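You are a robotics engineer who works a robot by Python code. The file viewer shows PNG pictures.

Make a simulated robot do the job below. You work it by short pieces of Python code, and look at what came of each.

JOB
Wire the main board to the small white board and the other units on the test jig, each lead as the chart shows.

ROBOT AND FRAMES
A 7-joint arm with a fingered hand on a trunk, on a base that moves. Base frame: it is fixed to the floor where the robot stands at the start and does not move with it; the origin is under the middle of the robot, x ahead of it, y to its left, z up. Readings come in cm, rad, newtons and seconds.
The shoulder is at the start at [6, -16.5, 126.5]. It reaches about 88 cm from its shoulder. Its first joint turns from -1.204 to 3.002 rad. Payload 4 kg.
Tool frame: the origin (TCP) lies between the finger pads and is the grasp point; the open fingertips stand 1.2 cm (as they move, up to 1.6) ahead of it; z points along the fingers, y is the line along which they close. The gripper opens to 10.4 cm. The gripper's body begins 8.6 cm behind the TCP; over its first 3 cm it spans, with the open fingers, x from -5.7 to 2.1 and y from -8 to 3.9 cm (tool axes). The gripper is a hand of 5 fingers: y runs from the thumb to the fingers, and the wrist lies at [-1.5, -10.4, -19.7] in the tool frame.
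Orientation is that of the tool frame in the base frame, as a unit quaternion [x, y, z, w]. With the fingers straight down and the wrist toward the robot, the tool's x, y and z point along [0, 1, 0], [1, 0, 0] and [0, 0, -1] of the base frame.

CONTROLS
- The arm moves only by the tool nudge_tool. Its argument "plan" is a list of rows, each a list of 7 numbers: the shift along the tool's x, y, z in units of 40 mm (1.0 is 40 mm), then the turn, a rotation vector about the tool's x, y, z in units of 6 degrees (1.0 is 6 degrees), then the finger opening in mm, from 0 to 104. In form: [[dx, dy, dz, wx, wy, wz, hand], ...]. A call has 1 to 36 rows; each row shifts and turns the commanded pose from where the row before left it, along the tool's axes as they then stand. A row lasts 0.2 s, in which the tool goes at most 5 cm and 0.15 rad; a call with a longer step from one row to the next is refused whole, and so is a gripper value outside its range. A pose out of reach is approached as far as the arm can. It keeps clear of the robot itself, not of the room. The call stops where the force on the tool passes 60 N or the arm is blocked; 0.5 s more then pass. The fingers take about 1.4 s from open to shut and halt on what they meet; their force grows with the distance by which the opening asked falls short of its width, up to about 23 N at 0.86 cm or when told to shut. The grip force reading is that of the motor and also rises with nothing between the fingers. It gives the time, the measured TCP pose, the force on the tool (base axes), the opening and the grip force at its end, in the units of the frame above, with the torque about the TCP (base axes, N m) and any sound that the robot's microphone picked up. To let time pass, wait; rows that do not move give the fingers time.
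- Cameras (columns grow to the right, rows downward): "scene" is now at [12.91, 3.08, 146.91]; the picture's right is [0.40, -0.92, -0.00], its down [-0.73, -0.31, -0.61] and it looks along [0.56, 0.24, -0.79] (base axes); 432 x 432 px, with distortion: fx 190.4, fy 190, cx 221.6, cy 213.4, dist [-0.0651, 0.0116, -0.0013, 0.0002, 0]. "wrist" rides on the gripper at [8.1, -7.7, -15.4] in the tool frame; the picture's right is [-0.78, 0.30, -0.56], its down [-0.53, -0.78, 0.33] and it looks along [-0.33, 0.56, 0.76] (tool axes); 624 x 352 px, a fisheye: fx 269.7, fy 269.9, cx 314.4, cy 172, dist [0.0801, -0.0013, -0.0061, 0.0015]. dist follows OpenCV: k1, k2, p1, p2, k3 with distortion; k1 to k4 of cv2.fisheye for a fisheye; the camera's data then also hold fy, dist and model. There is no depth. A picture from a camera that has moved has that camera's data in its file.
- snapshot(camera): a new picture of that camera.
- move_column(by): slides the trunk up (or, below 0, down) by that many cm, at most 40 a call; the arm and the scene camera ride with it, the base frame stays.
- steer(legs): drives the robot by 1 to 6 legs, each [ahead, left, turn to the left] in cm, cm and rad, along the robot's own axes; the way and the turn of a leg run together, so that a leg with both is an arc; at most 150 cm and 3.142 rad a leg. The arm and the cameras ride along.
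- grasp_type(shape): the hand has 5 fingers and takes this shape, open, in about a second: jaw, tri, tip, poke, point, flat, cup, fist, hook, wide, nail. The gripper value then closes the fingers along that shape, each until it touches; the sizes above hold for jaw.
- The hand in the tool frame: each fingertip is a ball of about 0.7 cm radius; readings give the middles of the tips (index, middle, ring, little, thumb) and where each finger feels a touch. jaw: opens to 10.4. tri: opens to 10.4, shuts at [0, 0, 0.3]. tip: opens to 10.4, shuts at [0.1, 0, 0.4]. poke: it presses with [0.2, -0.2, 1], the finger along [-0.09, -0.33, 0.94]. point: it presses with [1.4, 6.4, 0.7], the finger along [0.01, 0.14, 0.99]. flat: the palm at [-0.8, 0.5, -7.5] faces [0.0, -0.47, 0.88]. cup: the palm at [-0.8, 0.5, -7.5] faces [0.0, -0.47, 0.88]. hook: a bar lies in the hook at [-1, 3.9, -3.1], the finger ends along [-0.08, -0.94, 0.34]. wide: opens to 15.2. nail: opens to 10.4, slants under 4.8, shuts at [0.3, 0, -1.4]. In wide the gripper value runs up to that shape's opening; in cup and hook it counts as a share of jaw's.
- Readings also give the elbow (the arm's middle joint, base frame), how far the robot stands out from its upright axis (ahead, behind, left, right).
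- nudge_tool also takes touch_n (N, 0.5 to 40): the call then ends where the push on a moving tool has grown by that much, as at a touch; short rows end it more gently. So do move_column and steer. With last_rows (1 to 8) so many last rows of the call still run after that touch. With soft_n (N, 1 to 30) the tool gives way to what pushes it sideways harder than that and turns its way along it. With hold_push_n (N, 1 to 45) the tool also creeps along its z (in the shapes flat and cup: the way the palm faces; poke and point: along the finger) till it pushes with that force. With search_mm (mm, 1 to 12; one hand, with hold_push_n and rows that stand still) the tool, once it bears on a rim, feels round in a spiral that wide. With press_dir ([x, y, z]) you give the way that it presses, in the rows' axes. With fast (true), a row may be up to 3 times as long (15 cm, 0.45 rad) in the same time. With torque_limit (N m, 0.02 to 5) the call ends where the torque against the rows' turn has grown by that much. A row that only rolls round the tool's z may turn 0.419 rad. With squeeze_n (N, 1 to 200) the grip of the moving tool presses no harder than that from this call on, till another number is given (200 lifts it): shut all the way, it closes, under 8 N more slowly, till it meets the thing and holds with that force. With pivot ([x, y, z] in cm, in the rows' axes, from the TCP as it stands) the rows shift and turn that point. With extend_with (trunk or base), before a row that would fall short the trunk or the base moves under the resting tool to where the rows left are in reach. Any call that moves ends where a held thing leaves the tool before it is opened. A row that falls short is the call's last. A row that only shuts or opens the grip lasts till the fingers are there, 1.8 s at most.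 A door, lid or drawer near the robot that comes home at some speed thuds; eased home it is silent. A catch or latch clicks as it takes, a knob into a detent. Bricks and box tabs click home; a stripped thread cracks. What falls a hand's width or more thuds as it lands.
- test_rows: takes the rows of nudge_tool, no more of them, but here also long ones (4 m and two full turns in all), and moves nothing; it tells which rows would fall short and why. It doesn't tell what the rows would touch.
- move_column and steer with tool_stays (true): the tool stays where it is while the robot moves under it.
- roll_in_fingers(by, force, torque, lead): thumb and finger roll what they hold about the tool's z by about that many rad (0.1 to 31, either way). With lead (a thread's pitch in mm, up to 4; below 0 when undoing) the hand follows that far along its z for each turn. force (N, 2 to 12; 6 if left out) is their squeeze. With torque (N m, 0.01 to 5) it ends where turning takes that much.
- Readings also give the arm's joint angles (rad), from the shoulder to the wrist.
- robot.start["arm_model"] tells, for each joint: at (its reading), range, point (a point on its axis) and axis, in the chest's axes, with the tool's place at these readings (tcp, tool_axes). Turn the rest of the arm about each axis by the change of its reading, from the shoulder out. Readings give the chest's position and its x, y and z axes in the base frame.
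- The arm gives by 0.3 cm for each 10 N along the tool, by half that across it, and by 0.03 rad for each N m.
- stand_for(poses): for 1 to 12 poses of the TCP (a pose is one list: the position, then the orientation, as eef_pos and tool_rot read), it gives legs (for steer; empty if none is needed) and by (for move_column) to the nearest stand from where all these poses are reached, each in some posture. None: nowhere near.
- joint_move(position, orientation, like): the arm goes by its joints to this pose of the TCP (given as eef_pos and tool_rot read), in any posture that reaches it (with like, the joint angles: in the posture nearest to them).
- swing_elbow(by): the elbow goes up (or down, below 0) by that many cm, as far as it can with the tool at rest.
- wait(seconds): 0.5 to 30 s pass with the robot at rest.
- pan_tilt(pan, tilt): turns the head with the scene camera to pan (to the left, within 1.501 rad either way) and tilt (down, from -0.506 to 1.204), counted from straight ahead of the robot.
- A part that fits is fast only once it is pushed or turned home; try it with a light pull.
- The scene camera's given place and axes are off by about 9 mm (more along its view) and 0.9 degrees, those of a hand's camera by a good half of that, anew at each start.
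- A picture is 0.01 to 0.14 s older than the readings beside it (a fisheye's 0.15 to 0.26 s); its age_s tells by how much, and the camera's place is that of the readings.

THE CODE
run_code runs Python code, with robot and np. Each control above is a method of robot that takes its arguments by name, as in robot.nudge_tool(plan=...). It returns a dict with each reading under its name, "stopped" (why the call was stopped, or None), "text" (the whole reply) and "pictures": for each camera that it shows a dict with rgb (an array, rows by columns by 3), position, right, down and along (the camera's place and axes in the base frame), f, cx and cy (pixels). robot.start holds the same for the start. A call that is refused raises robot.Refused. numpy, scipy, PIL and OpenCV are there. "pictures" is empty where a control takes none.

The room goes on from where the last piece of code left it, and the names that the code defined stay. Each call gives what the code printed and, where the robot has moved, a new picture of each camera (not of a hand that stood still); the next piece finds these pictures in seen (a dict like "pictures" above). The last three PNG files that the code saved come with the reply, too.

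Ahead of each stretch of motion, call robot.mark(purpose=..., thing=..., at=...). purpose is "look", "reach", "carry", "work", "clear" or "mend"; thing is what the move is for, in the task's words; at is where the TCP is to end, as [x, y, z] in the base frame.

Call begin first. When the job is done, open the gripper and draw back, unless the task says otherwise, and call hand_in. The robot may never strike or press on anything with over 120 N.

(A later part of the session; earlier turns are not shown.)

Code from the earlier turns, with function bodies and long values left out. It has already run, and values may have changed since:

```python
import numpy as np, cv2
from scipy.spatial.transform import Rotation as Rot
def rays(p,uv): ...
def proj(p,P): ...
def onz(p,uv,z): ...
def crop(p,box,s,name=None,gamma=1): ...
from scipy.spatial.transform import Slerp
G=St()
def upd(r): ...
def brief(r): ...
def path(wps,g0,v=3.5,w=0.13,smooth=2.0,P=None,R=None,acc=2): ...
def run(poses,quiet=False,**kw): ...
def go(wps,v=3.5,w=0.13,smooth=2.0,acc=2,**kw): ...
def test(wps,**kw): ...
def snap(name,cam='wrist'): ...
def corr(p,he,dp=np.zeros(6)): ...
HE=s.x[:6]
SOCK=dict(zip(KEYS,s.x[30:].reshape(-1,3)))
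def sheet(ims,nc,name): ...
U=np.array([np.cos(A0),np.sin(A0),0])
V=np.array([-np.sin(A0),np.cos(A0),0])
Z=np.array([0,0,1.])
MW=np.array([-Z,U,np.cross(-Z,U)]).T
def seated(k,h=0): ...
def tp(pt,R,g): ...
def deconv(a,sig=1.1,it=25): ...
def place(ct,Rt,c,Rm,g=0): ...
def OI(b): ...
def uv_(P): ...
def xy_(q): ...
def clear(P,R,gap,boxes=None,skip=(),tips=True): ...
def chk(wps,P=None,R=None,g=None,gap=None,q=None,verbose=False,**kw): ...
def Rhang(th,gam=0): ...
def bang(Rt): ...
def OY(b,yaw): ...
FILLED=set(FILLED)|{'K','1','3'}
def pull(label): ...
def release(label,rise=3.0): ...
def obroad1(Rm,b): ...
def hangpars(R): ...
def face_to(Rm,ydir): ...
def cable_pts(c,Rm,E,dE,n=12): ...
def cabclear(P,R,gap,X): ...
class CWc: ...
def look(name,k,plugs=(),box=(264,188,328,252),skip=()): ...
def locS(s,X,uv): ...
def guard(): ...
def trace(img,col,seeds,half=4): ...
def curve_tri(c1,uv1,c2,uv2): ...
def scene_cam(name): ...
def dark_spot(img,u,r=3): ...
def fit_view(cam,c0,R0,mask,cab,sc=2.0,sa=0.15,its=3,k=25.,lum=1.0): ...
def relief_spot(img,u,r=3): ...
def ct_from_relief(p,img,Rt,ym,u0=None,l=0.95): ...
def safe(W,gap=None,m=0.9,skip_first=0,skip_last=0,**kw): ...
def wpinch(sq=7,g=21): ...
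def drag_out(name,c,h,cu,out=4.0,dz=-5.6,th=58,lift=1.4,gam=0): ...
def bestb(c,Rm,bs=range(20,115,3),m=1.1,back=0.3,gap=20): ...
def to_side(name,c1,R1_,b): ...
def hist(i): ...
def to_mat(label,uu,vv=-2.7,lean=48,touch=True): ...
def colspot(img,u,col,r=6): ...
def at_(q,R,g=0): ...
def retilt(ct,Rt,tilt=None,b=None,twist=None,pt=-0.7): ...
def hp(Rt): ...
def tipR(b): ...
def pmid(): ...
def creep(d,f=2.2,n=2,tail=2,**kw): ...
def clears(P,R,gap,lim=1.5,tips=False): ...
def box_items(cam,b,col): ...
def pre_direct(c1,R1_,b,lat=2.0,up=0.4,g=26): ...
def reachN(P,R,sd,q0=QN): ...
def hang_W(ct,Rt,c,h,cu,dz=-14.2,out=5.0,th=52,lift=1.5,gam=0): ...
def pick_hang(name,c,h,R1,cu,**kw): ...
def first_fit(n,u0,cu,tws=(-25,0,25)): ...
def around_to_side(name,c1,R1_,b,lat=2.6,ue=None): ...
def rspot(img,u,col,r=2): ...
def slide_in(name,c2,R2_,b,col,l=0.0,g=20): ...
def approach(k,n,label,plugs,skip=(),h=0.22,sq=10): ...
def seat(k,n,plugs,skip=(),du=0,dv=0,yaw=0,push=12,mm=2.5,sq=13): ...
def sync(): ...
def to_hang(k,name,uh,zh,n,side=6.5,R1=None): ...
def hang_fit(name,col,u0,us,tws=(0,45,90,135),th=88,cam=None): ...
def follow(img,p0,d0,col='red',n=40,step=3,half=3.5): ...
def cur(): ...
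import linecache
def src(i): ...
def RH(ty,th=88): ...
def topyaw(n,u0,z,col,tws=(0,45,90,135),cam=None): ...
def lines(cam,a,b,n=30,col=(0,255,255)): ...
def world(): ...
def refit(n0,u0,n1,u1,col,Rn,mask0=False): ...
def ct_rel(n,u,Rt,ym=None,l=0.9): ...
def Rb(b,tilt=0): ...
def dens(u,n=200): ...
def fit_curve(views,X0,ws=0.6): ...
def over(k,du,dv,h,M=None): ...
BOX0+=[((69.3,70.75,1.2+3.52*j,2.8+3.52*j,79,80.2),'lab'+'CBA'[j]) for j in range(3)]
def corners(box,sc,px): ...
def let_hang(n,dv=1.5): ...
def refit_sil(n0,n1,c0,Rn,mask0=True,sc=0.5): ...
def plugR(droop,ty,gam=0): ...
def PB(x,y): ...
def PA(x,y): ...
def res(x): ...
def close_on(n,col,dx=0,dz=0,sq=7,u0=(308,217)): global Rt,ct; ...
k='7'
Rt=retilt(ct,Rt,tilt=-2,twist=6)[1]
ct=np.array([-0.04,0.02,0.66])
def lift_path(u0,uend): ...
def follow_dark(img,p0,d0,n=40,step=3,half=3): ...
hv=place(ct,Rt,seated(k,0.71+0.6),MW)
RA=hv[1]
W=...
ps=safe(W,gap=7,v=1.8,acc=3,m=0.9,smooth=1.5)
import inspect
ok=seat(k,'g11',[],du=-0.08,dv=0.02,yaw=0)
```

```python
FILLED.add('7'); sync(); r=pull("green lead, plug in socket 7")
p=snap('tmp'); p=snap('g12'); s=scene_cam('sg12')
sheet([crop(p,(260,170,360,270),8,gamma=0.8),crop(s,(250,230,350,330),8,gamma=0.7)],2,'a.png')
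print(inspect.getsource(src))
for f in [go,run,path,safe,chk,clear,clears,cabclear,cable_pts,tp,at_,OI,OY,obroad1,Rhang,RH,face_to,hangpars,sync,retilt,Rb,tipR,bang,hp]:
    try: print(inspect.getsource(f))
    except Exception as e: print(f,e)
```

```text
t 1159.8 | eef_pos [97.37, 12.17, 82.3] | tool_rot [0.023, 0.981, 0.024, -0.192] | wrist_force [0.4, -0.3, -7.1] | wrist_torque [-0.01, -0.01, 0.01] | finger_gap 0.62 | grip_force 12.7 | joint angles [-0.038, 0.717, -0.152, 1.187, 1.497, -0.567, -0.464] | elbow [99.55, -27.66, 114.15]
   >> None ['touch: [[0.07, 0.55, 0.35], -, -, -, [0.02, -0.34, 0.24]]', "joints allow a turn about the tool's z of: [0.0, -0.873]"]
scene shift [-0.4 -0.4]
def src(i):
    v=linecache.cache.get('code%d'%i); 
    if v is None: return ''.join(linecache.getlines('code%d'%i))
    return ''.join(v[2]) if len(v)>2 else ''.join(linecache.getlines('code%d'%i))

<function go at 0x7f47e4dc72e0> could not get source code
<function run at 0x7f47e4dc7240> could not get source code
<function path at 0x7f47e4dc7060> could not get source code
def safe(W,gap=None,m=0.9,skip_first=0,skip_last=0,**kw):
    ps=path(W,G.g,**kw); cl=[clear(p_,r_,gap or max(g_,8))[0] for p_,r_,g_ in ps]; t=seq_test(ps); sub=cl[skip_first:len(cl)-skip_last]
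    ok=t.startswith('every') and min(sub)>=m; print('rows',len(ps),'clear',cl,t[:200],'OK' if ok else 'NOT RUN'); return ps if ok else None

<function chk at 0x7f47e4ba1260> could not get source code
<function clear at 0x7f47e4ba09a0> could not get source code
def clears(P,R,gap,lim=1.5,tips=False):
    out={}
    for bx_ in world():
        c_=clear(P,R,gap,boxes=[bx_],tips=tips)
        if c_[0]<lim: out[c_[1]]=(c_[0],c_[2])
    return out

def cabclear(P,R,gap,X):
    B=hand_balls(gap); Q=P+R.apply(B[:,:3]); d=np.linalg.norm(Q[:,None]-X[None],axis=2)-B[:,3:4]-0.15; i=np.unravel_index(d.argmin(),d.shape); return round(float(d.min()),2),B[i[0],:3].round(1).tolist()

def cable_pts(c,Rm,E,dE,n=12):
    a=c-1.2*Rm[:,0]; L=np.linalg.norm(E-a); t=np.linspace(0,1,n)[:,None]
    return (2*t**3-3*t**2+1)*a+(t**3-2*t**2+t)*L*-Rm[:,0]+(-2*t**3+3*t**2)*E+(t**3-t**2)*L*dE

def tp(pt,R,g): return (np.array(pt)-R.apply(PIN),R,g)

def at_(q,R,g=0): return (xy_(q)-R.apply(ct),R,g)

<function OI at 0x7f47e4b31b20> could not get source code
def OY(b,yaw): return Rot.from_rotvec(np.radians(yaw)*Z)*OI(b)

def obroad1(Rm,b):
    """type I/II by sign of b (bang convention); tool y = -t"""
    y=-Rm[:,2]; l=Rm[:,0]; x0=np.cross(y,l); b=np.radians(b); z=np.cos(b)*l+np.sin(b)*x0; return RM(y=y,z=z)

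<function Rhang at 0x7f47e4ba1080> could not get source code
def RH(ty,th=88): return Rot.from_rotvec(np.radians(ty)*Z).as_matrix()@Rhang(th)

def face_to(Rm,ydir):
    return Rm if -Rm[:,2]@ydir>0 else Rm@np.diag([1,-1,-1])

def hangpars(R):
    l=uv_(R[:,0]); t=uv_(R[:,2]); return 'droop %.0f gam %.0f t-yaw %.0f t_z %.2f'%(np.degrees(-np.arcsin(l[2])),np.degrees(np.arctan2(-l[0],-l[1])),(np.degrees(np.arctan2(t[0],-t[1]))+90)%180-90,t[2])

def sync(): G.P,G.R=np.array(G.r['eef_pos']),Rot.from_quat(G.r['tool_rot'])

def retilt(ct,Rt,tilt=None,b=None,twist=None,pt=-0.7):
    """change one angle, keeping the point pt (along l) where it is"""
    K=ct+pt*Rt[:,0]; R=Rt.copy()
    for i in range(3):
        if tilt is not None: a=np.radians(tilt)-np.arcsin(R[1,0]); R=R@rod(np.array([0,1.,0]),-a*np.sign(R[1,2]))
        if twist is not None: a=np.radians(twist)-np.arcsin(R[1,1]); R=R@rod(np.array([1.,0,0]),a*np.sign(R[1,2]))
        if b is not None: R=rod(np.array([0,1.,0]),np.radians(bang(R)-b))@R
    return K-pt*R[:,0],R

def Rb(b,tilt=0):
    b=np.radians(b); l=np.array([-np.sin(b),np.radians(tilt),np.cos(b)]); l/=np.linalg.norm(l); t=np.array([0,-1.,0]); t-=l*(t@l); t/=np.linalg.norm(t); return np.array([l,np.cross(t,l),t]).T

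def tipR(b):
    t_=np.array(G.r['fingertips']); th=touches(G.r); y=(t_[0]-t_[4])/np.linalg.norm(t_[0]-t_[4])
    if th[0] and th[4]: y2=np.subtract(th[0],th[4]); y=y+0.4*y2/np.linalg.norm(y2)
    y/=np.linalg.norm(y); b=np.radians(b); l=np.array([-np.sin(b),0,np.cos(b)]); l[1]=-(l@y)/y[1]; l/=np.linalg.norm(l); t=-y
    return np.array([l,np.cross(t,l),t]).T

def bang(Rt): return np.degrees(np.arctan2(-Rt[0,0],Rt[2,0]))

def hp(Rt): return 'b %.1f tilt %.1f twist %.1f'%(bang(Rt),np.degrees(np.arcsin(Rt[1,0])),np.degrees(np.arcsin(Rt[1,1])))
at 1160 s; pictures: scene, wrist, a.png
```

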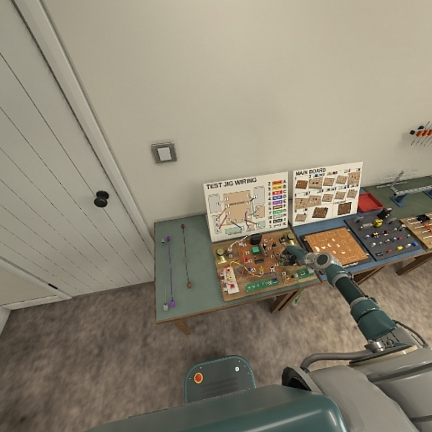

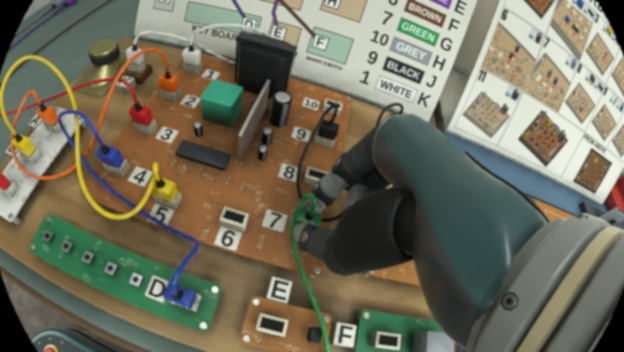

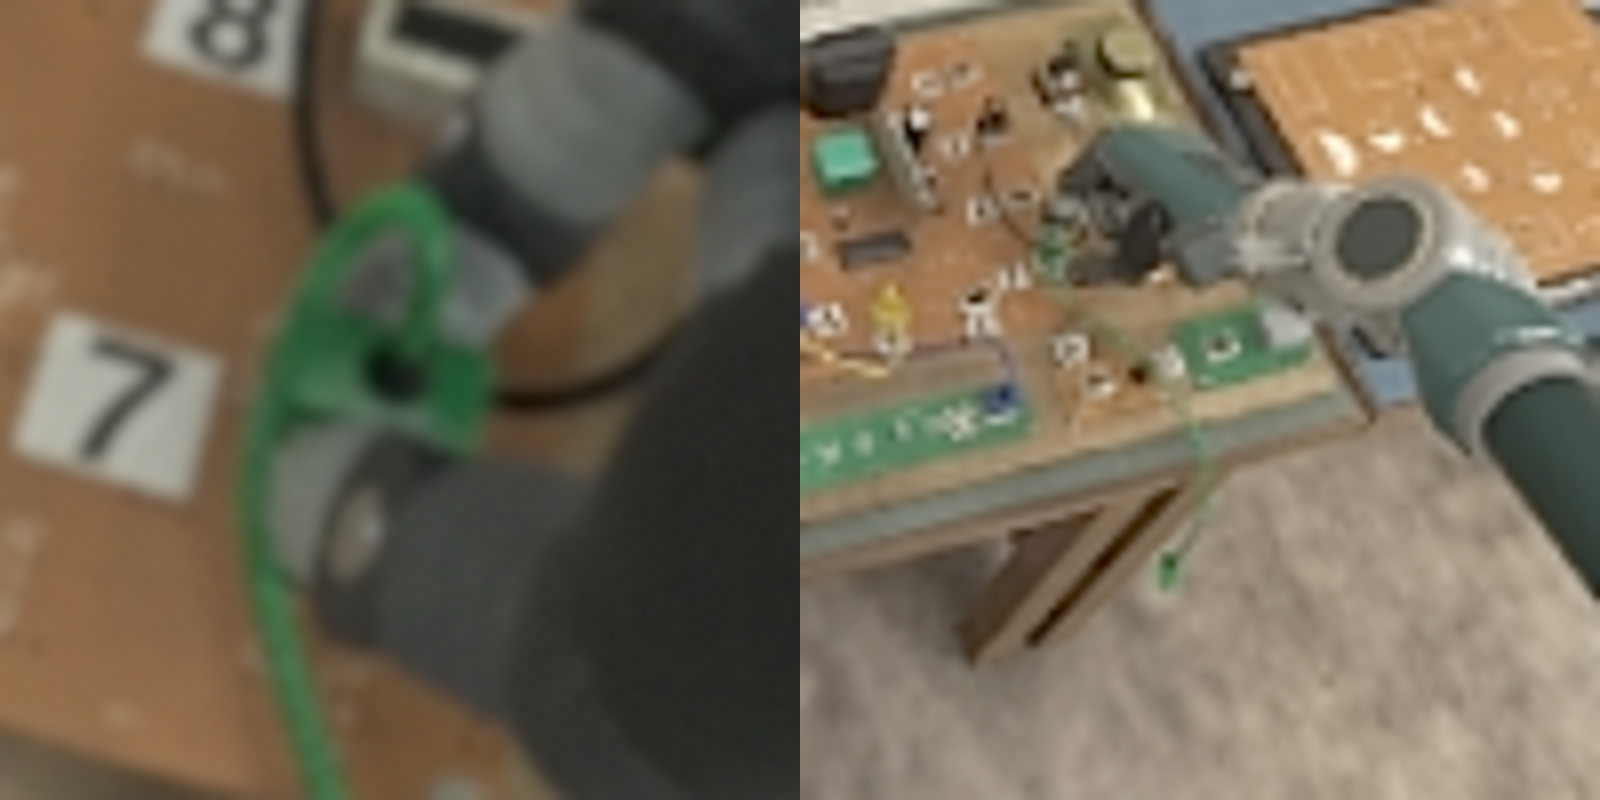

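```python
ks=sorted(int(k_[4:]) for k_ in linecache.cache if k_.startswith('code') and k_[4:].isdigit())
import re
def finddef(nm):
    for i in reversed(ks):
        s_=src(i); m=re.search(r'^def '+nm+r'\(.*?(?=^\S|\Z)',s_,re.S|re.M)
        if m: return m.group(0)
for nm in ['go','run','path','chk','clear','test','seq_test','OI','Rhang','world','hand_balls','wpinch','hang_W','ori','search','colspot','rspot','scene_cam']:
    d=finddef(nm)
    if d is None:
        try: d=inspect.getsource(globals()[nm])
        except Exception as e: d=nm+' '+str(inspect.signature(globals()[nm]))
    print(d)
```

```text
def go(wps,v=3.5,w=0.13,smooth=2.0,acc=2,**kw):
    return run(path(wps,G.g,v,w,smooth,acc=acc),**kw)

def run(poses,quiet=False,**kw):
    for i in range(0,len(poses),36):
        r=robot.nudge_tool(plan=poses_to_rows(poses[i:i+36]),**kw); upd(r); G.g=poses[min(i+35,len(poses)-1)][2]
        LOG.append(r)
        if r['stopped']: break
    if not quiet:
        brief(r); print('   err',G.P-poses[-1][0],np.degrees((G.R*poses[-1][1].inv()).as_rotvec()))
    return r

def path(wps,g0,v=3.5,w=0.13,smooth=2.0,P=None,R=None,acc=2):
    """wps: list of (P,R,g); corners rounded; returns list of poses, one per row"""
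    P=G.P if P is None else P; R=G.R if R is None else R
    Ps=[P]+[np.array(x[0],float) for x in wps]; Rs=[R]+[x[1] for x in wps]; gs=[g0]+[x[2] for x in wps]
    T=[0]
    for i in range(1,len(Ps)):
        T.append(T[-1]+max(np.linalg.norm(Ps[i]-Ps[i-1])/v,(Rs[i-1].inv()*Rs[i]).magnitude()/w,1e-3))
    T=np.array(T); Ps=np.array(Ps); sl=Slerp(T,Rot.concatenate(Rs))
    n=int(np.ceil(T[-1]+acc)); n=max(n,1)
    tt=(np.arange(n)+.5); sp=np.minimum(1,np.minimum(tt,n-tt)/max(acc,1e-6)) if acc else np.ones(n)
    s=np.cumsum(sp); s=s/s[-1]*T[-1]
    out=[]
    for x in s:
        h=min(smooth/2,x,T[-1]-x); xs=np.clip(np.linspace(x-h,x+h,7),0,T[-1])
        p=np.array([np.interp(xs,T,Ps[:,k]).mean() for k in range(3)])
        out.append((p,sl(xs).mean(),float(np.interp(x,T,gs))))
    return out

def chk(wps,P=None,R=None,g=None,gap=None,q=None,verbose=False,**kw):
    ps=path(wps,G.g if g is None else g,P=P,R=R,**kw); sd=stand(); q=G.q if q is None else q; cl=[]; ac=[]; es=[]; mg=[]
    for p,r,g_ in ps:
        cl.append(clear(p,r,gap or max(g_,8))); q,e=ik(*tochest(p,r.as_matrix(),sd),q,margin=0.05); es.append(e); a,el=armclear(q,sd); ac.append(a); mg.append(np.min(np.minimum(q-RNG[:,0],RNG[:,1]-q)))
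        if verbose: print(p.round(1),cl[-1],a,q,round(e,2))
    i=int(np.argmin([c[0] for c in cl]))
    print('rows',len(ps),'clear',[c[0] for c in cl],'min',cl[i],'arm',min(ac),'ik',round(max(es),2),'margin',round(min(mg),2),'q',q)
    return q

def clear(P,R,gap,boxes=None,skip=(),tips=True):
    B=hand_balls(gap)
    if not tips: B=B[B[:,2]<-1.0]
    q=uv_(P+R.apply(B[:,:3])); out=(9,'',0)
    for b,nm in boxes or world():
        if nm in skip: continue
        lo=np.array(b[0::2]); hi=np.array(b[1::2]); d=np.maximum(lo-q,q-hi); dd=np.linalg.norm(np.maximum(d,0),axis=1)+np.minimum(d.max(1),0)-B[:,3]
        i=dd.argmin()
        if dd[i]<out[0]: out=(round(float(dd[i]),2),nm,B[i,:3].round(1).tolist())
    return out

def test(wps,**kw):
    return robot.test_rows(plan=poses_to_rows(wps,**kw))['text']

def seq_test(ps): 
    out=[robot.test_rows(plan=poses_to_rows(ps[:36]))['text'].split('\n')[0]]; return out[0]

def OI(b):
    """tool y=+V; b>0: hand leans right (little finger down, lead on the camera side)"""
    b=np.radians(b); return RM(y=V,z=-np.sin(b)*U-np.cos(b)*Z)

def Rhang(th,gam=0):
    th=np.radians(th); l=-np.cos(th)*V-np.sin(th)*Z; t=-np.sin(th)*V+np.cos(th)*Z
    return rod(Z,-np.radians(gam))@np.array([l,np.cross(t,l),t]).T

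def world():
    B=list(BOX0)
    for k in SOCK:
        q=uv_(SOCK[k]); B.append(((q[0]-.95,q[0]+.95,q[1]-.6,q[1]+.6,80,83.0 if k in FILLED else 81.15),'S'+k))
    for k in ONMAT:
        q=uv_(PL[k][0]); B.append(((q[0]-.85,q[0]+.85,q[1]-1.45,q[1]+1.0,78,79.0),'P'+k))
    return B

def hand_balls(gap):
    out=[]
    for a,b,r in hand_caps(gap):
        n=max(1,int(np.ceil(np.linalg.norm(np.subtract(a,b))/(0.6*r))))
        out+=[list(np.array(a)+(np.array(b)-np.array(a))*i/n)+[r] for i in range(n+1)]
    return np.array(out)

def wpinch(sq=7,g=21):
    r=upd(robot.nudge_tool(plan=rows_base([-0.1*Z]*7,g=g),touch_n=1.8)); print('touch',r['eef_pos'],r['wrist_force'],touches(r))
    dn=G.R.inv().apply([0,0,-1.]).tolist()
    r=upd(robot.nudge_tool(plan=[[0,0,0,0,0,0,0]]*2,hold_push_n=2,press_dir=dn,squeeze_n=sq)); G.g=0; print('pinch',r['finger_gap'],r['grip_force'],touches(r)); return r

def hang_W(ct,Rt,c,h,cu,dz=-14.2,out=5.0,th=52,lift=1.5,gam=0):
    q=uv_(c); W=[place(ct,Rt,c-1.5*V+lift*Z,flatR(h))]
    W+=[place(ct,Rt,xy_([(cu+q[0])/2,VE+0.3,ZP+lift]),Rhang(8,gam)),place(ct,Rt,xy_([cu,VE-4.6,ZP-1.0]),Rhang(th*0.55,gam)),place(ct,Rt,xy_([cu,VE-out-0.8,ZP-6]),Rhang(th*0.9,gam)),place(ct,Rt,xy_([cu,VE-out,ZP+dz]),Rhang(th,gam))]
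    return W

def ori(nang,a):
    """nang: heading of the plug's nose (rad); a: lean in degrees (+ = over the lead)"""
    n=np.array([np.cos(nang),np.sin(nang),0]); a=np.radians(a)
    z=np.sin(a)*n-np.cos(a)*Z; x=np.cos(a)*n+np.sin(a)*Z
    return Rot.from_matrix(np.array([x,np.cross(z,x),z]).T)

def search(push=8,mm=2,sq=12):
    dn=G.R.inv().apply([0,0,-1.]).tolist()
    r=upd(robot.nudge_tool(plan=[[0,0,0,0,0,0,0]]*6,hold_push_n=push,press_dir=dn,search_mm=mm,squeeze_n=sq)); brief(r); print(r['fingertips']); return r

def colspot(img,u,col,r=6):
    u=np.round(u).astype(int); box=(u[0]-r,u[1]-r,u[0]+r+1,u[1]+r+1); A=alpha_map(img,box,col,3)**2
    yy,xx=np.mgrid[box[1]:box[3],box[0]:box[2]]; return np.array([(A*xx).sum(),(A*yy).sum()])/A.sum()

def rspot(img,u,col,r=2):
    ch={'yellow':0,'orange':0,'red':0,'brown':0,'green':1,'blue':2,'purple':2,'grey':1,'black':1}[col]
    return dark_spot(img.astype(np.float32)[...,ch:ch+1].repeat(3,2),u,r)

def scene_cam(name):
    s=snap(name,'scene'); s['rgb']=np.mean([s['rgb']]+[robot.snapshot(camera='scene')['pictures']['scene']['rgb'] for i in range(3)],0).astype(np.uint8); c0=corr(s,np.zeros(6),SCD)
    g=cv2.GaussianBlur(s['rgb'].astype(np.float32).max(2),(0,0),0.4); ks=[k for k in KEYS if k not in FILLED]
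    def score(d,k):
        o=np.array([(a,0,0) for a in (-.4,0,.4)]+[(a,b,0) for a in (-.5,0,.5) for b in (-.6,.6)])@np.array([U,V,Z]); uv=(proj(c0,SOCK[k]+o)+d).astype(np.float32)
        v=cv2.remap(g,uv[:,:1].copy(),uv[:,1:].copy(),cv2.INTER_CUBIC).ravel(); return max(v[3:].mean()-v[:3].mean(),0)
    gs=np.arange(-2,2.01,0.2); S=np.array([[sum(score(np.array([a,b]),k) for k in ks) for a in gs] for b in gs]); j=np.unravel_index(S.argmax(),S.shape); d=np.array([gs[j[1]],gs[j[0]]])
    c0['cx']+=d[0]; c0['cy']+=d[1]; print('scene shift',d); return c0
at 1160 s; pictures: none, as the robot has not moved
```

```python
s=scene_cam('sg12'); img=np.mean([robot.snapshot(camera='scene')['pictures']['scene']['rgb'] for i in range(8)],0)
us=colspot(img.astype(np.uint8),(296,301),'green',3); print(us)
d=rays(s,us)[0]
for v_ in (-6.5,-7,-7.5,-8): print(v_,uv_(s['position']+d*(v_-s['position']@V)/(d@V)))
print(uv_(onz(s,[(300.5,285.2),(301.3,287)],78.4)))
crop(deconv(img,it=8),(280,275,320,315),20,'a.png',gamma=0.8)
print(BOX0)
for ty in (50,60,70,80,90,100):
    c_=xy_([103,-7,65]); print(ty,[(b,)+clear(*tp(c_,obroad1(face_to(RH(ty),V+2*U),b),20))[:2] for b in (15,20,25,30)])
```

```text
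scene shift [-0.4 -0.4]
[295.5  300.99]
-6.5 [104.08  -6.5   63.92]
-7 [102.95  -7.    66.56]
-7.5 [101.83  -7.5   69.21]
-8 [100.7   -8.    71.85]
[[103.1   -3.61  78.4 ]
 [103.07  -4.42  78.4 ]]
[((40.4, 190, -4.2, 46, 74.9, np.float64(78.10090587685224)), 'slab'), ((43.5, 50, -1.2000000000000002, 6, 0, 75), 'leg1'), ((68.5, 111, -2.3, 25.5, 78, 79.2), 'plate'), ((70.8, 75.6, 0, 11.4, 79, 80.3), 'whiteb'), ((80, 100, 4.2, 24, 79, 80.3), 'main'), ((78.4, 93.4, -1.6, 2.2, 79, 80.3), 'keyb'), ((79, 88.8, -0.5, 1.3, 79, 81.2), 'keys'), ((95.2, 101, -1.6, 2, 79, 80.3), 'recv'), ((99, 101, -0.7, 1.2, 79, 81.5), 'recv2'), ((102.4, 110.5, -1.4, 3, 79, 80.3), 'mains'), ((106.8, 110.3, -1, 2.4, 79, 82.5), 'switch'), ((102.4, 110.5, 4.8, 13, 79, 80.3), 'tube'), ((107.4, 110.4, 7.2, 10.4, 79, 82.5), 'cyl'), ((69.8, 73.8, 16.5, 21.5, 79, 82.2), 'spk1'), ((105.5, 110, 16.5, 22, 79, 82.2), 'spk2'), ((86.5, 89.5, 14.8, 17.5, 79, 83), 'cube'), ((90.8, 92.2, 11.4, 18.4, 79, 83.7), 'sink'), ((92.4, 94, 16.4, 18, 79, 83.2), 'cap'), ((111.5, 150, -1, 25, 78, 81.5), 'neigh'), ((69, 190, 26.3, 46, 78.7, 80.7), 'chart'), ((69, 190, 27.62, 46, 78.7, 82.7), 'chart'), ((69, 190, 28.94, 46, 78.7, 84.7), 'chart'), ((69, 190, 30.26, 46, 78.7, 86.7), 'chart'), ((69, 190, 31.580000000000002, 46, 78.7, 88.7), 'chart'), ((69, 190, 32.9, 46, 78.7, 90.7), 'chart'), ((69, 190, 34.22, 46, 78.7, 92.7), 'chart'), ((69, 190, 35.54, 46, 78.7, 94.7), 'chart'), ((69, 190, 36.86, 46, 78.7, 96.7), 'chart'), ((69, 190, 38.18, 46, 78.7, 98.7), 'chart'), ((69, 190, 39.5, 46, 78.7, 100.7), 'chart'), ((69, 190, 40.82, 46, 78.7, 102.7), 'chart'), ((69, 190, 42.14, 46, 78.7, 104.7), 'chart'), ((106.5, 122, 0.5, 6, 0, 75), 'leg2'), ((86.8, 91.8, 20.7, 22.6, 79, 86.0), 'fly'), ((87.4, 91.2, 20.2, 23, 79, 85.4), 'fly'), ((88.1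, 90.5, 19.6, 23.6, 79, 85.4), 'fly'), ((69.3, 70.75, 1.2, 2.8, 79, 80.2), 'labC'), ((69.3, 70.75, 4.72, 6.32, 79, 80.2), 'labB'), ((69.3, 70.75, 8.24, 9.84, 79, 80.2), 'labA')]
50 [(15, -2.42, 'slab'), (20, -1.92, 'slab'), (25, -1.2, 'slab'), (30, -0.35, 'slab')]
60 [(15, -1.04, 'slab'), (20, -0.62, 'SE'), (25, 0.2, 'SE'), (30, 0.88, 'recv')]
70 [(15, -0.92, 'SE'), (20, 0.03, 'SE'), (25, 0.85, 'recv'), (30, 1.9, 'recv')]
80 [(15, -0.09, 'SE'), (20, 0.68, 'recv'), (25, 1.84, 'recv'), (30, 2.97, 'slab')]
90 [(15, 0.5, 'recv'), (20, 1.72, 'recv'), (25, 2.95, 'slab'), (30, 3.75, 'slab')]
100 [(15, 1.46, 'keyb'), (20, 2.81, 'slab'), (25, 3.7, 'slab'), (30, 4.61, 'slab')]
at 1160 s; pictures: a.png
```

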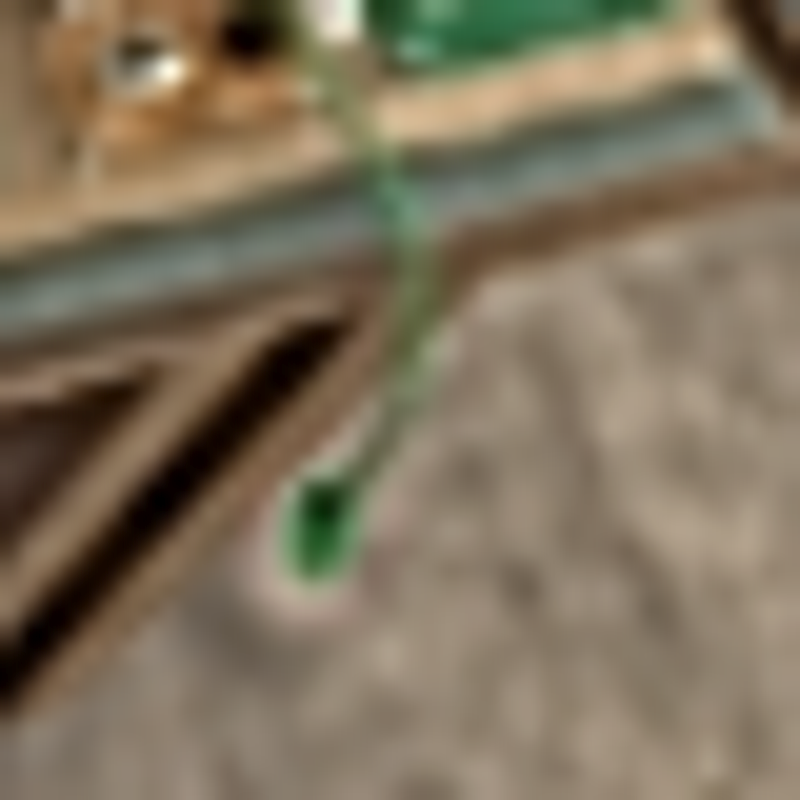

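```python
sync(); q=uv_(G.P); R1=OY(25,-82); sl=Slerp([0,1],Rot.concatenate([G.R,R1]))
W=[(G.P+1.5*Z+1.2*U,sl(0.03),16),(xy_([q[0]+4.5,q[1]-0.5,87.5]),sl(0.15),20),(xy_([104.5,-1,89]),sl(0.55),24),(xy_([104.5,-10,86]),sl(0.95),26),(xy_([104,-11.5,79.5]),R1,26)]
G.g=15; ps=safe(W,m=1.0,skip_first=3,smooth=2); chk(W); G.g=0
if ps:
    r=run(release('green lead, plug in socket 7'),quiet=True)
    robot.mark(purpose="reach",thing="green lead, free plug",at=xy_([103,-7,66.5]).tolist())
    r=run(ps,touch_n=6); r=upd(robot.move_column(by=-6.5,touch_n=6)); brief(r); sync()
    p=snap('tmp'); p=snap('g13'); s=snap('sg13','scene'); sheet([crop(p,(180,120,380,320),4,gamma=0.7),crop(s,(270,265,350,345),10,gamma=0.7)],2,'a.png')
```

```text
rows 15 clear [-0.04, 0.98, 3.44, 5.25, 5.51, 5.39, 5.33, 5.08, 4.77, 5.28, 6.51, 7.47, 6.59, 6.1, 6.13] every row is in reach OK
rows 15 clear [-0.04, 0.98, 3.44, 5.25, 5.51, 5.39, 5.33, 5.08, 4.77, 5.28, 6.51, 7.47, 6.59, 6.1, 6.13] min (-0.04, 'S7', [0.0, -1.6, 0.4]) arm (12.8, 'switch') ik 0.0 margin 0.29 q [-0.37 -0.12  0.71  1.63 -0.02 -0.52  0.92]
t 1175.3 | eef_pos [104.52, -6.5, 79.81] | tool_rot [0.622, 0.752, 0.14, -0.166] | wrist_force [0.0, -0.2, 0.3] | wrist_torque [-0.02, 0.03, 0.01] | finger_gap 2.79 | grip_force 0.1 | joint angles [-0.517, 0.105, 0.452, 1.639, -0.225, -0.564, 1.44] | elbow [82.18, -44.37, 109.96]
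   >> None ["joints allow a turn about the tool's z of: [3.84, -5.585]"]
   err [0.09 0.1  0.31] [ 0.13 -0.21  0.07]
t 1179.8 | eef_pos [104.49, -6.52, 73.3] | tool_rot [0.622, 0.752, 0.14, -0.166] | wrist_force [0.0, 0.5, 0.7] | wrist_torque [-0.02, -0.02, 0.0] | finger_gap 2.79 | grip_force 0.1 | joint angles [-0.518, 0.113, 0.443, 1.632, -0.234, -0.562, 1.457] | elbow [82.47, -44.53, 103.64]
at 1180 s; pictures: scene, wrist, a.png
```

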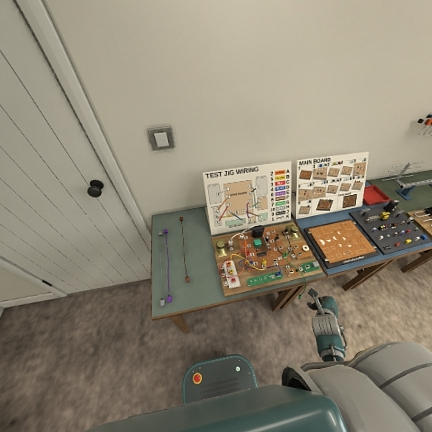

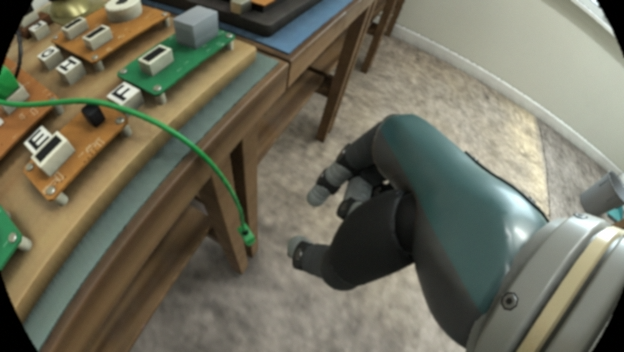

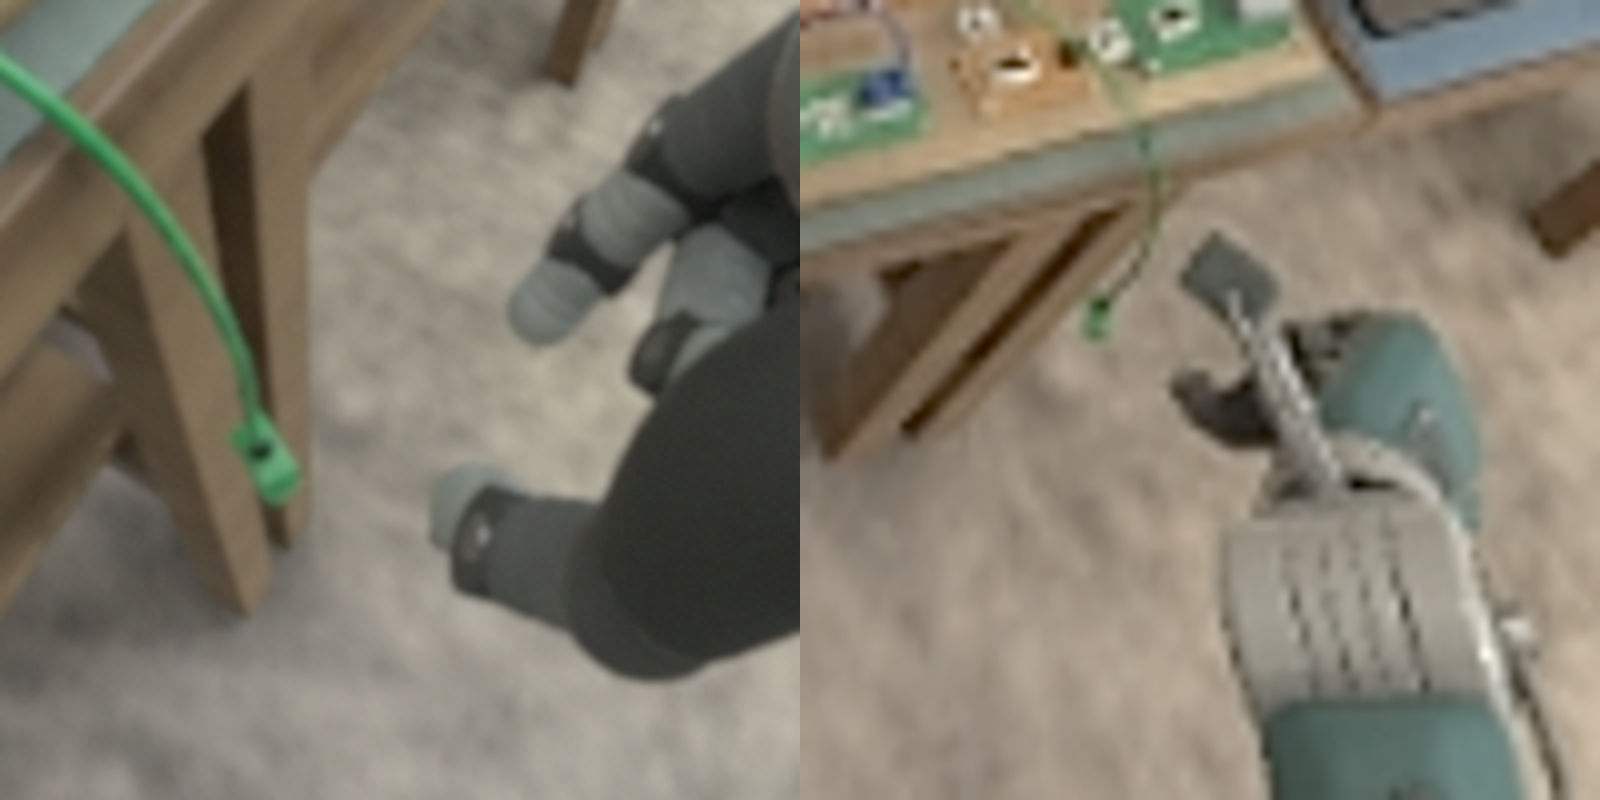

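```python
res=hang_fit('g13','green',(246.5,235.5),(299.5,296.5),tws=(60,80,100,120))
```

```text
scene shift [-0.4 -0.4]
tri [102.61  -6.95  67.25] [array([-1.1, -0.8]), array([0.1, 0.3])]
60 [102.62  -6.9   67.26] droop 83 gam -56 t-yaw 67 t_z 0.12 5.63
80 [102.65  -6.87  67.34] droop 84 gam -87 t-yaw 64 t_z 0.10 4.42
100 [102.66  -6.83  67.25] droop 78 gam -72 t-yaw 67 t_z 0.21 6.46
120 [102.75  -6.84  67.12] droop 77 gam -81 t-yaw -23 t_z 0.05 9.68
at 1180 s; pictures: a.png
```

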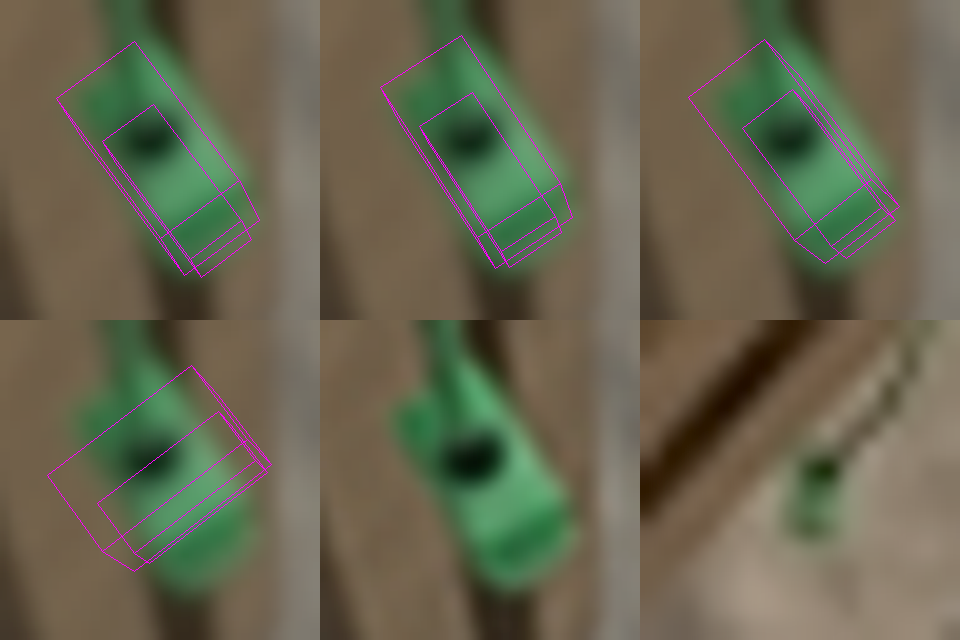

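```python
cg=xy_([102.63,-6.9,67.3])
for ty in (65,72,80,88,95):
    print(ty,[(b,)+clear(*tp(cg,obroad1(face_to(RH(ty,89),V+2*U),b),20))[:2] for b in (18,22,25,28,32)])
for b in (18,22,26,30,34): print('G',b,clears(*tp(SOCK['G']+0.9*Z,OI(b),7),lim=1.5))
FILLED.add('G')
for b in (14,18,22,26,30): print('H',b,clears(*tp(SOCK['H']+0.9*Z,OI(b),7),lim=1.5))
for b in (14,18,22,26,30): print('8',b,clears(*tp(SOCK['8']+0.9*Z,OI(b),7),lim=1.5))
for b in (14,18,22,26,30): print('F',b,clears(*tp(SOCK['F']+0.9*Z,OI(b),7),lim=1.5))
FILLED.discard('G'); FILLED.add('H')
for b in (14,18,22,26,30): print('G after H',b,clears(*tp(SOCK['G']+0.9*Z,OI(b),7),lim=1.5))
for b in (14,18,22,26,30): print('F after H',b,clears(*tp(SOCK['F']+0.9*Z,OI(b),7),lim=1.5))
FILLED.discard('H')
```

```text
65 [(18, 1.45, 'slab'), (22, 1.89, 'slab'), (25, 2.06, 'SD'), (28, 2.37, 'SD'), (32, 2.97, 'slab')]
72 [(18, 1.58, 'SD'), (22, 1.93, 'SD'), (25, 2.38, 'SD'), (28, 2.94, 'SD'), (32, 3.43, 'slab')]
80 [(18, 1.57, 'SD'), (22, 2.36, 'SD'), (25, 3.06, 'SD'), (28, 3.52, 'slab'), (32, 3.93, 'slab')]
88 [(18, 2.05, 'SD'), (22, 3.12, 'SD'), (25, 3.68, 'slab'), (28, 3.99, 'slab'), (32, 4.37, 'slab')]
95 [(18, 2.52, 'slab'), (22, 3.01, 'slab'), (25, 3.34, 'slab'), (28, 3.68, 'slab'), (32, 4.11, 'slab')]
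G 18 {'cyl': (1.28, [0.0, -2.3, -1.6])}
G 22 {'cyl': (1.14, [0.0, -2.3, -1.6])}
G 26 {'cyl': (1.01, [0.0, -2.3, -1.6])}
G 30 {'cyl': (0.87, [0.0, -2.3, -1.6])}
G 34 {'cyl': (0.73, [0.0, -2.3, -1.6]), 'neigh': (1.42, [-4.4, 1.6, -4.7])}
H 14 {'SG': (0.26, [0.2, 2.0, -1.2])}
H 18 {'SG': (0.25, [0.2, 2.0, -1.2])}
H 22 {'cyl': (1.35, [-2.7, 2.4, -3.6]), 'SG': (0.24, [0.2, 2.0, -1.2])}
H 26 {'cyl': (1.06, [-2.7, 2.4, -3.6]), 'SG': (0.22, [0.2, 2.0, -1.2])}
H 30 {'cyl': (0.76, [-2.7, 2.4, -3.6]), 'SG': (0.2, [0.2, 2.0, -1.2])}
8 14 {'S7': (0.82, [0.0, -2.3, -1.6]), 'S9': (1.06, [0.2, 2.0, -1.2])}
8 18 {'S7': (0.8, [0.0, -2.3, -1.6]), 'S9': (1.05, [0.2, 2.0, -1.2])}
8 22 {'S7': (0.78, [0.0, -2.3, -1.6]), 'S9': (1.05, [0.2, 2.0, -1.2])}
8 26 {'S7': (0.75, [0.0, -2.3, -1.6]), 'S9': (1.04, [0.2, 2.0, -1.2]), 'SG': (1.14, [-4.2, -0.3, -4.8])}
8 30 {'S7': (0.72, [0.0, -2.3, -1.6]), 'S9': (1.02, [0.2, 2.0, -1.2]), 'SG': (0.72, [-4.2, -0.3, -4.8])}
F 14 {'switch': (0.82, [0.0, -2.1, -1.2])}
F 18 {'switch': (0.72, [0.0, -2.1, -1.2])}
F 22 {'switch': (0.62, [0.0, -2.1, -1.2])}
F 26 {'switch': (0.52, [0.0, -2.1, -1.2])}
F 30 {'switch': (0.41, [0.0, -2.1, -1.2])}
G after H 14 {'cyl': (1.41, [0.0, -2.3, -1.6]), 'SH': (0.14, [0.0, -2.3, -1.6])}
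G after H 18 {'cyl': (1.28, [0.0, -2.3, -1.6]), 'SH': (0.1, [0.0, -2.3, -1.6])}
G after H 22 {'cyl': (1.14, [0.0, -2.3, -1.6]), 'SH': (0.07, [0.0, -2.3, -1.6])}
G after H 26 {'cyl': (1.01, [0.0, -2.3, -1.6]), 'SH': (0.02, [0.0, -2.3, -1.6])}
G after H 30 {'cyl': (0.87, [0.0, -2.3, -1.6]), 'SH': (-0.03, [0.0, -2.3, -1.6])}
F after H 14 {'switch': (0.82, [0.0, -2.1, -1.2])}
F after H 18 {'switch': (0.72, [0.0, -2.1, -1.2])}
F after H 22 {'switch': (0.62, [0.0, -2.1, -1.2])}
F after H 26 {'switch': (0.52, [0.0, -2.1, -1.2])}
F after H 30 {'switch': (0.41, [0.0, -2.1, -1.2])}
at 1180 s; pictures: none, as the robot has not moved
```

```python
Rn=face_to(RH(70,88),V+2*U); pre,Rg,wv=pre_direct(cg,Rn,22,lat=2.6,up=0.3); print(uv_(pre[0]),clear(*pre),uv_(wv)); sync(); G.g=26
W=[pre]; ps=safe(W,m=1.2,v=1.8,smooth=1.5); chk(W)
if ps:
    r=run(ps,touch_n=5); p=snap('tmp'); p=snap('g14'); crop(p,(230,150,390,290),5,'b.png',gamma=0.7)
    ub=proj(corr(p,HE),cg+0.9*Z)[0]; print(ub)
    c2,R2_,c3,R3=refit('g13',(245.2,233),'g14',ub,'green',face_to(RH(65,86),V+2*U))
```

```text
[101.73  -9.52  67.97] (3.02, 'SD', [8.4, -8.1, -16.0]) [-0.34 -0.94  0.  ]
rows 6 clear [6.24, 6.31, 5.91, 5.01, 3.55, 3.02] every row is in reach OK
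rows 6 clear [6.24, 6.31, 5.91, 5.01, 3.55, 3.02] min (3.02, 'SD', [8.4, -8.1, -16.0]) arm (6.8, 'slab') ik 0.0 margin 0.21 q [-0.15 -0.19  0.64  1.38 -0.9  -0.75  1.9 ]
t 1183.0 | eef_pos [101.98, -4.6, 67.99] | tool_rot [0.789, 0.584, 0.162, -0.098] | wrist_force [0.7, -1.2, 1.3] | wrist_torque [0.02, -0.03, -0.02] | finger_gap 2.79 | grip_force 0.0 | joint angles [-0.262, -0.002, 0.353, 1.396, -0.764, -0.927, 2.089] | elbow [78.15, -36.02, 100.65]
   >> None ["joints allow a turn about the tool's z of: [3.491, -3.84]"]
   err [-0.08  0.13  0.02] [-0.23  0.09 -0.07]
[273.49 203.86]
[244.21 232.56] [275.31 205.05] [102.45  -7.02  67.62] [array([-0. , -0.1]), array([0. , 0.1])]
[103.06  -6.8   65.97] droop 58 gam -167 t-yaw 49 t_z 0.28 12.797481042999332
single [103.06  -6.8   65.96] droop 58 gam -171 t-yaw 51 t_z 0.29 13.76467057448814
at 1183 s; pictures: scene, wrist, b.png, a.png
```

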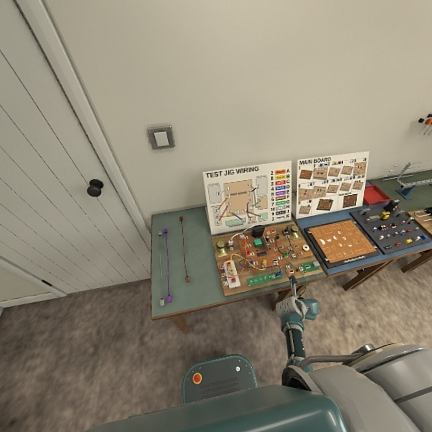

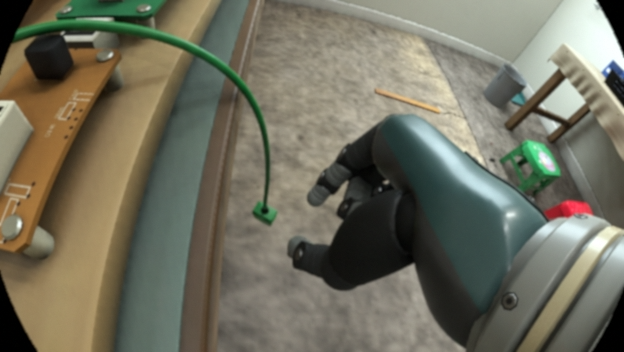

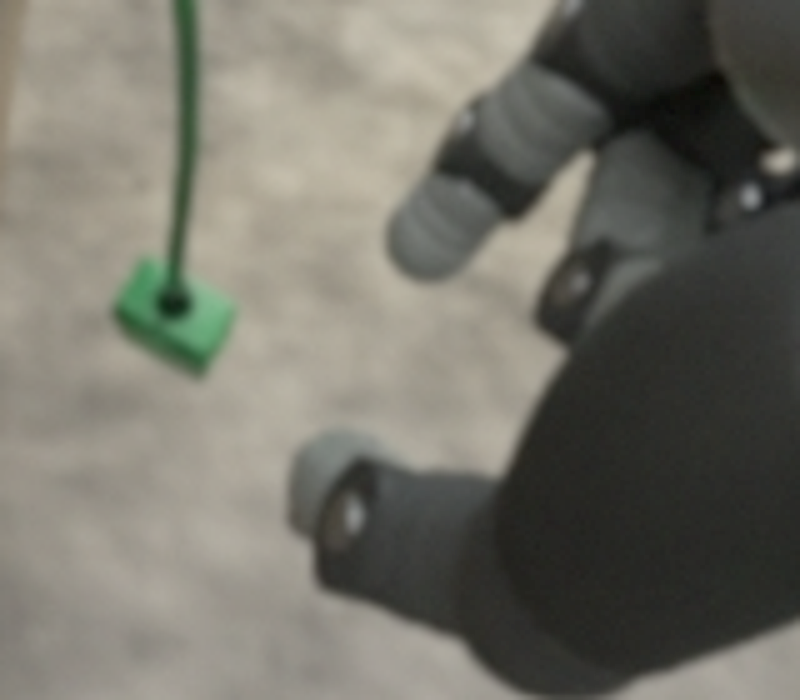

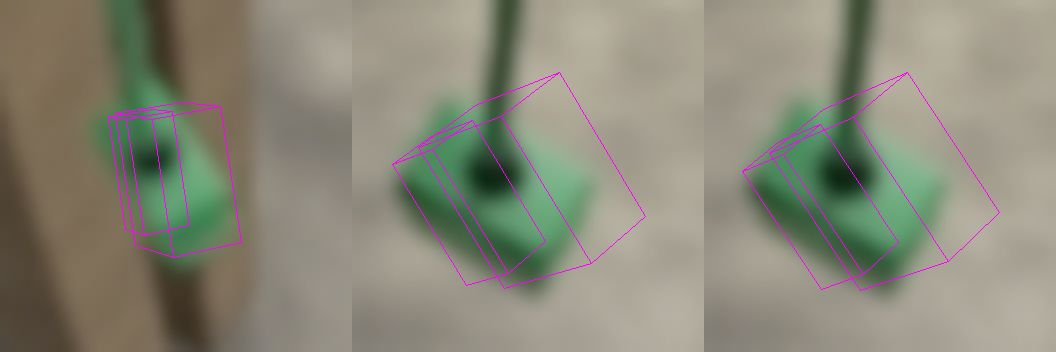

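```python
c2,R2_,c3,R3=refit('g13',(245.2,233),'g14',(264.8,210.3),'green',face_to(RH(65,86),V+2*U))
```

```text
[244.21 232.56] [264.07 210.49] [103.11  -6.45  65.16] [array([-0. , -0.1]), array([0. , 0.1])]
[103.16  -6.46  65.31] droop 85 gam -57 t-yaw 62 t_z -0.09 5.571376914537632
single [103.1   -6.46  65.44] droop 84 gam -52 t-yaw 60 t_z -0.11 5.797304008325435
at 1183 s; pictures: a.png
```

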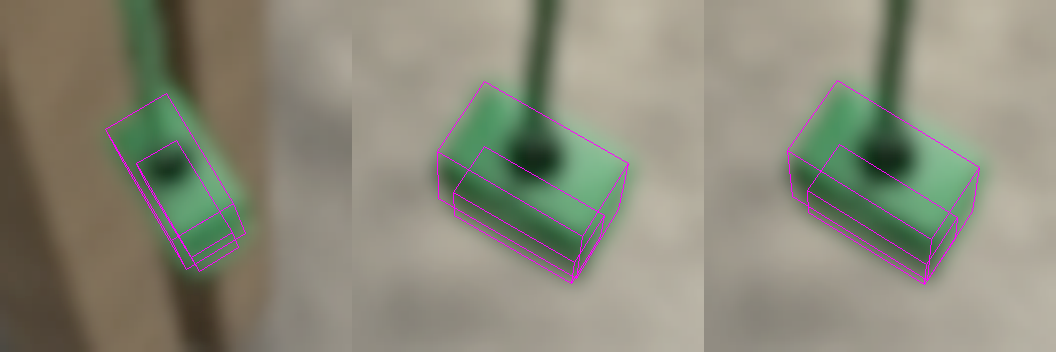

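```python
cg=(c2+c3)/2
for ty in (70,76,82,88):
    print(ty,[(b,)+clear(*tp(cg,obroad1(face_to(RH(ty,89),V+2*U),b),20))[:2] for b in (22,25,28,31)])
Rtrue=R2_.copy()
for ty,b in ((78,27),(82,26)):
    Rh_=face_to(RH(ty,89),V+2*U); Rg=obroad1(Rh_,b); print(hp(Rg.inv().as_matrix()@Rtrue),clears(*tp(cg,Rg,20),lim=2.2)); print(test([tp(cg,Rg,20)]).split('\n')[0]); chk([tp(cg,Rg,20)])
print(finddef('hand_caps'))
```

```text
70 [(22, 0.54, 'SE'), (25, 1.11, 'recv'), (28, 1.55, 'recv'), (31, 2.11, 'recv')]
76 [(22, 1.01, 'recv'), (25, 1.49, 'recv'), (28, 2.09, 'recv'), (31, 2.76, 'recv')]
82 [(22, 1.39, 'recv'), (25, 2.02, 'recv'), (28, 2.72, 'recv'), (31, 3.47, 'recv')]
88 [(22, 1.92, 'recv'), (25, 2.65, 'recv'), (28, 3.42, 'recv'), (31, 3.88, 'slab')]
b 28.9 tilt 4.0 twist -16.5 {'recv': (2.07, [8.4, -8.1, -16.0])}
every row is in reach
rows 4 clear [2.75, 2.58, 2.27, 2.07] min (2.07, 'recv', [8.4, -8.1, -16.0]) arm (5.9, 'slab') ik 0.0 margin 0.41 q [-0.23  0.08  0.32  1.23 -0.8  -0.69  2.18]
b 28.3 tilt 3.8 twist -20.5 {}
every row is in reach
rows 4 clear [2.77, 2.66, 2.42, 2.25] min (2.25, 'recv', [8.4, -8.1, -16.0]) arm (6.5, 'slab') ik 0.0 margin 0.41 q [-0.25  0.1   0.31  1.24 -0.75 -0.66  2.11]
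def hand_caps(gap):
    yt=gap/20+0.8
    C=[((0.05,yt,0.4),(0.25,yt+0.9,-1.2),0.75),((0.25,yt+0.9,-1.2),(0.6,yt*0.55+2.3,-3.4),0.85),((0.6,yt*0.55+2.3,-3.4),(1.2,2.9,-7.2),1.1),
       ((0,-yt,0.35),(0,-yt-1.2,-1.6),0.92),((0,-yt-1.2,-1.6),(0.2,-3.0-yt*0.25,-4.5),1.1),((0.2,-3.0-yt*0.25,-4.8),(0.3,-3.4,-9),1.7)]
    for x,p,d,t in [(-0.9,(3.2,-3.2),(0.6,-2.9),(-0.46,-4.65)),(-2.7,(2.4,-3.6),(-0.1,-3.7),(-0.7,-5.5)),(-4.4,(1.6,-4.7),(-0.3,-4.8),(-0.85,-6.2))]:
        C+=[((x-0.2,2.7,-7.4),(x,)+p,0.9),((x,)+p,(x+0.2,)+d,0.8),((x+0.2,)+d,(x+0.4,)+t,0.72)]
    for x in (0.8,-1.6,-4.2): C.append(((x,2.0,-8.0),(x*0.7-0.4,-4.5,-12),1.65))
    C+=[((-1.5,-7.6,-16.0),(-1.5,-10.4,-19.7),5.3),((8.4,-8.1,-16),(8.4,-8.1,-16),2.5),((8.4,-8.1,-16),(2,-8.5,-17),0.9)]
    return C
at 1183 s; pictures: scene, wrist
```

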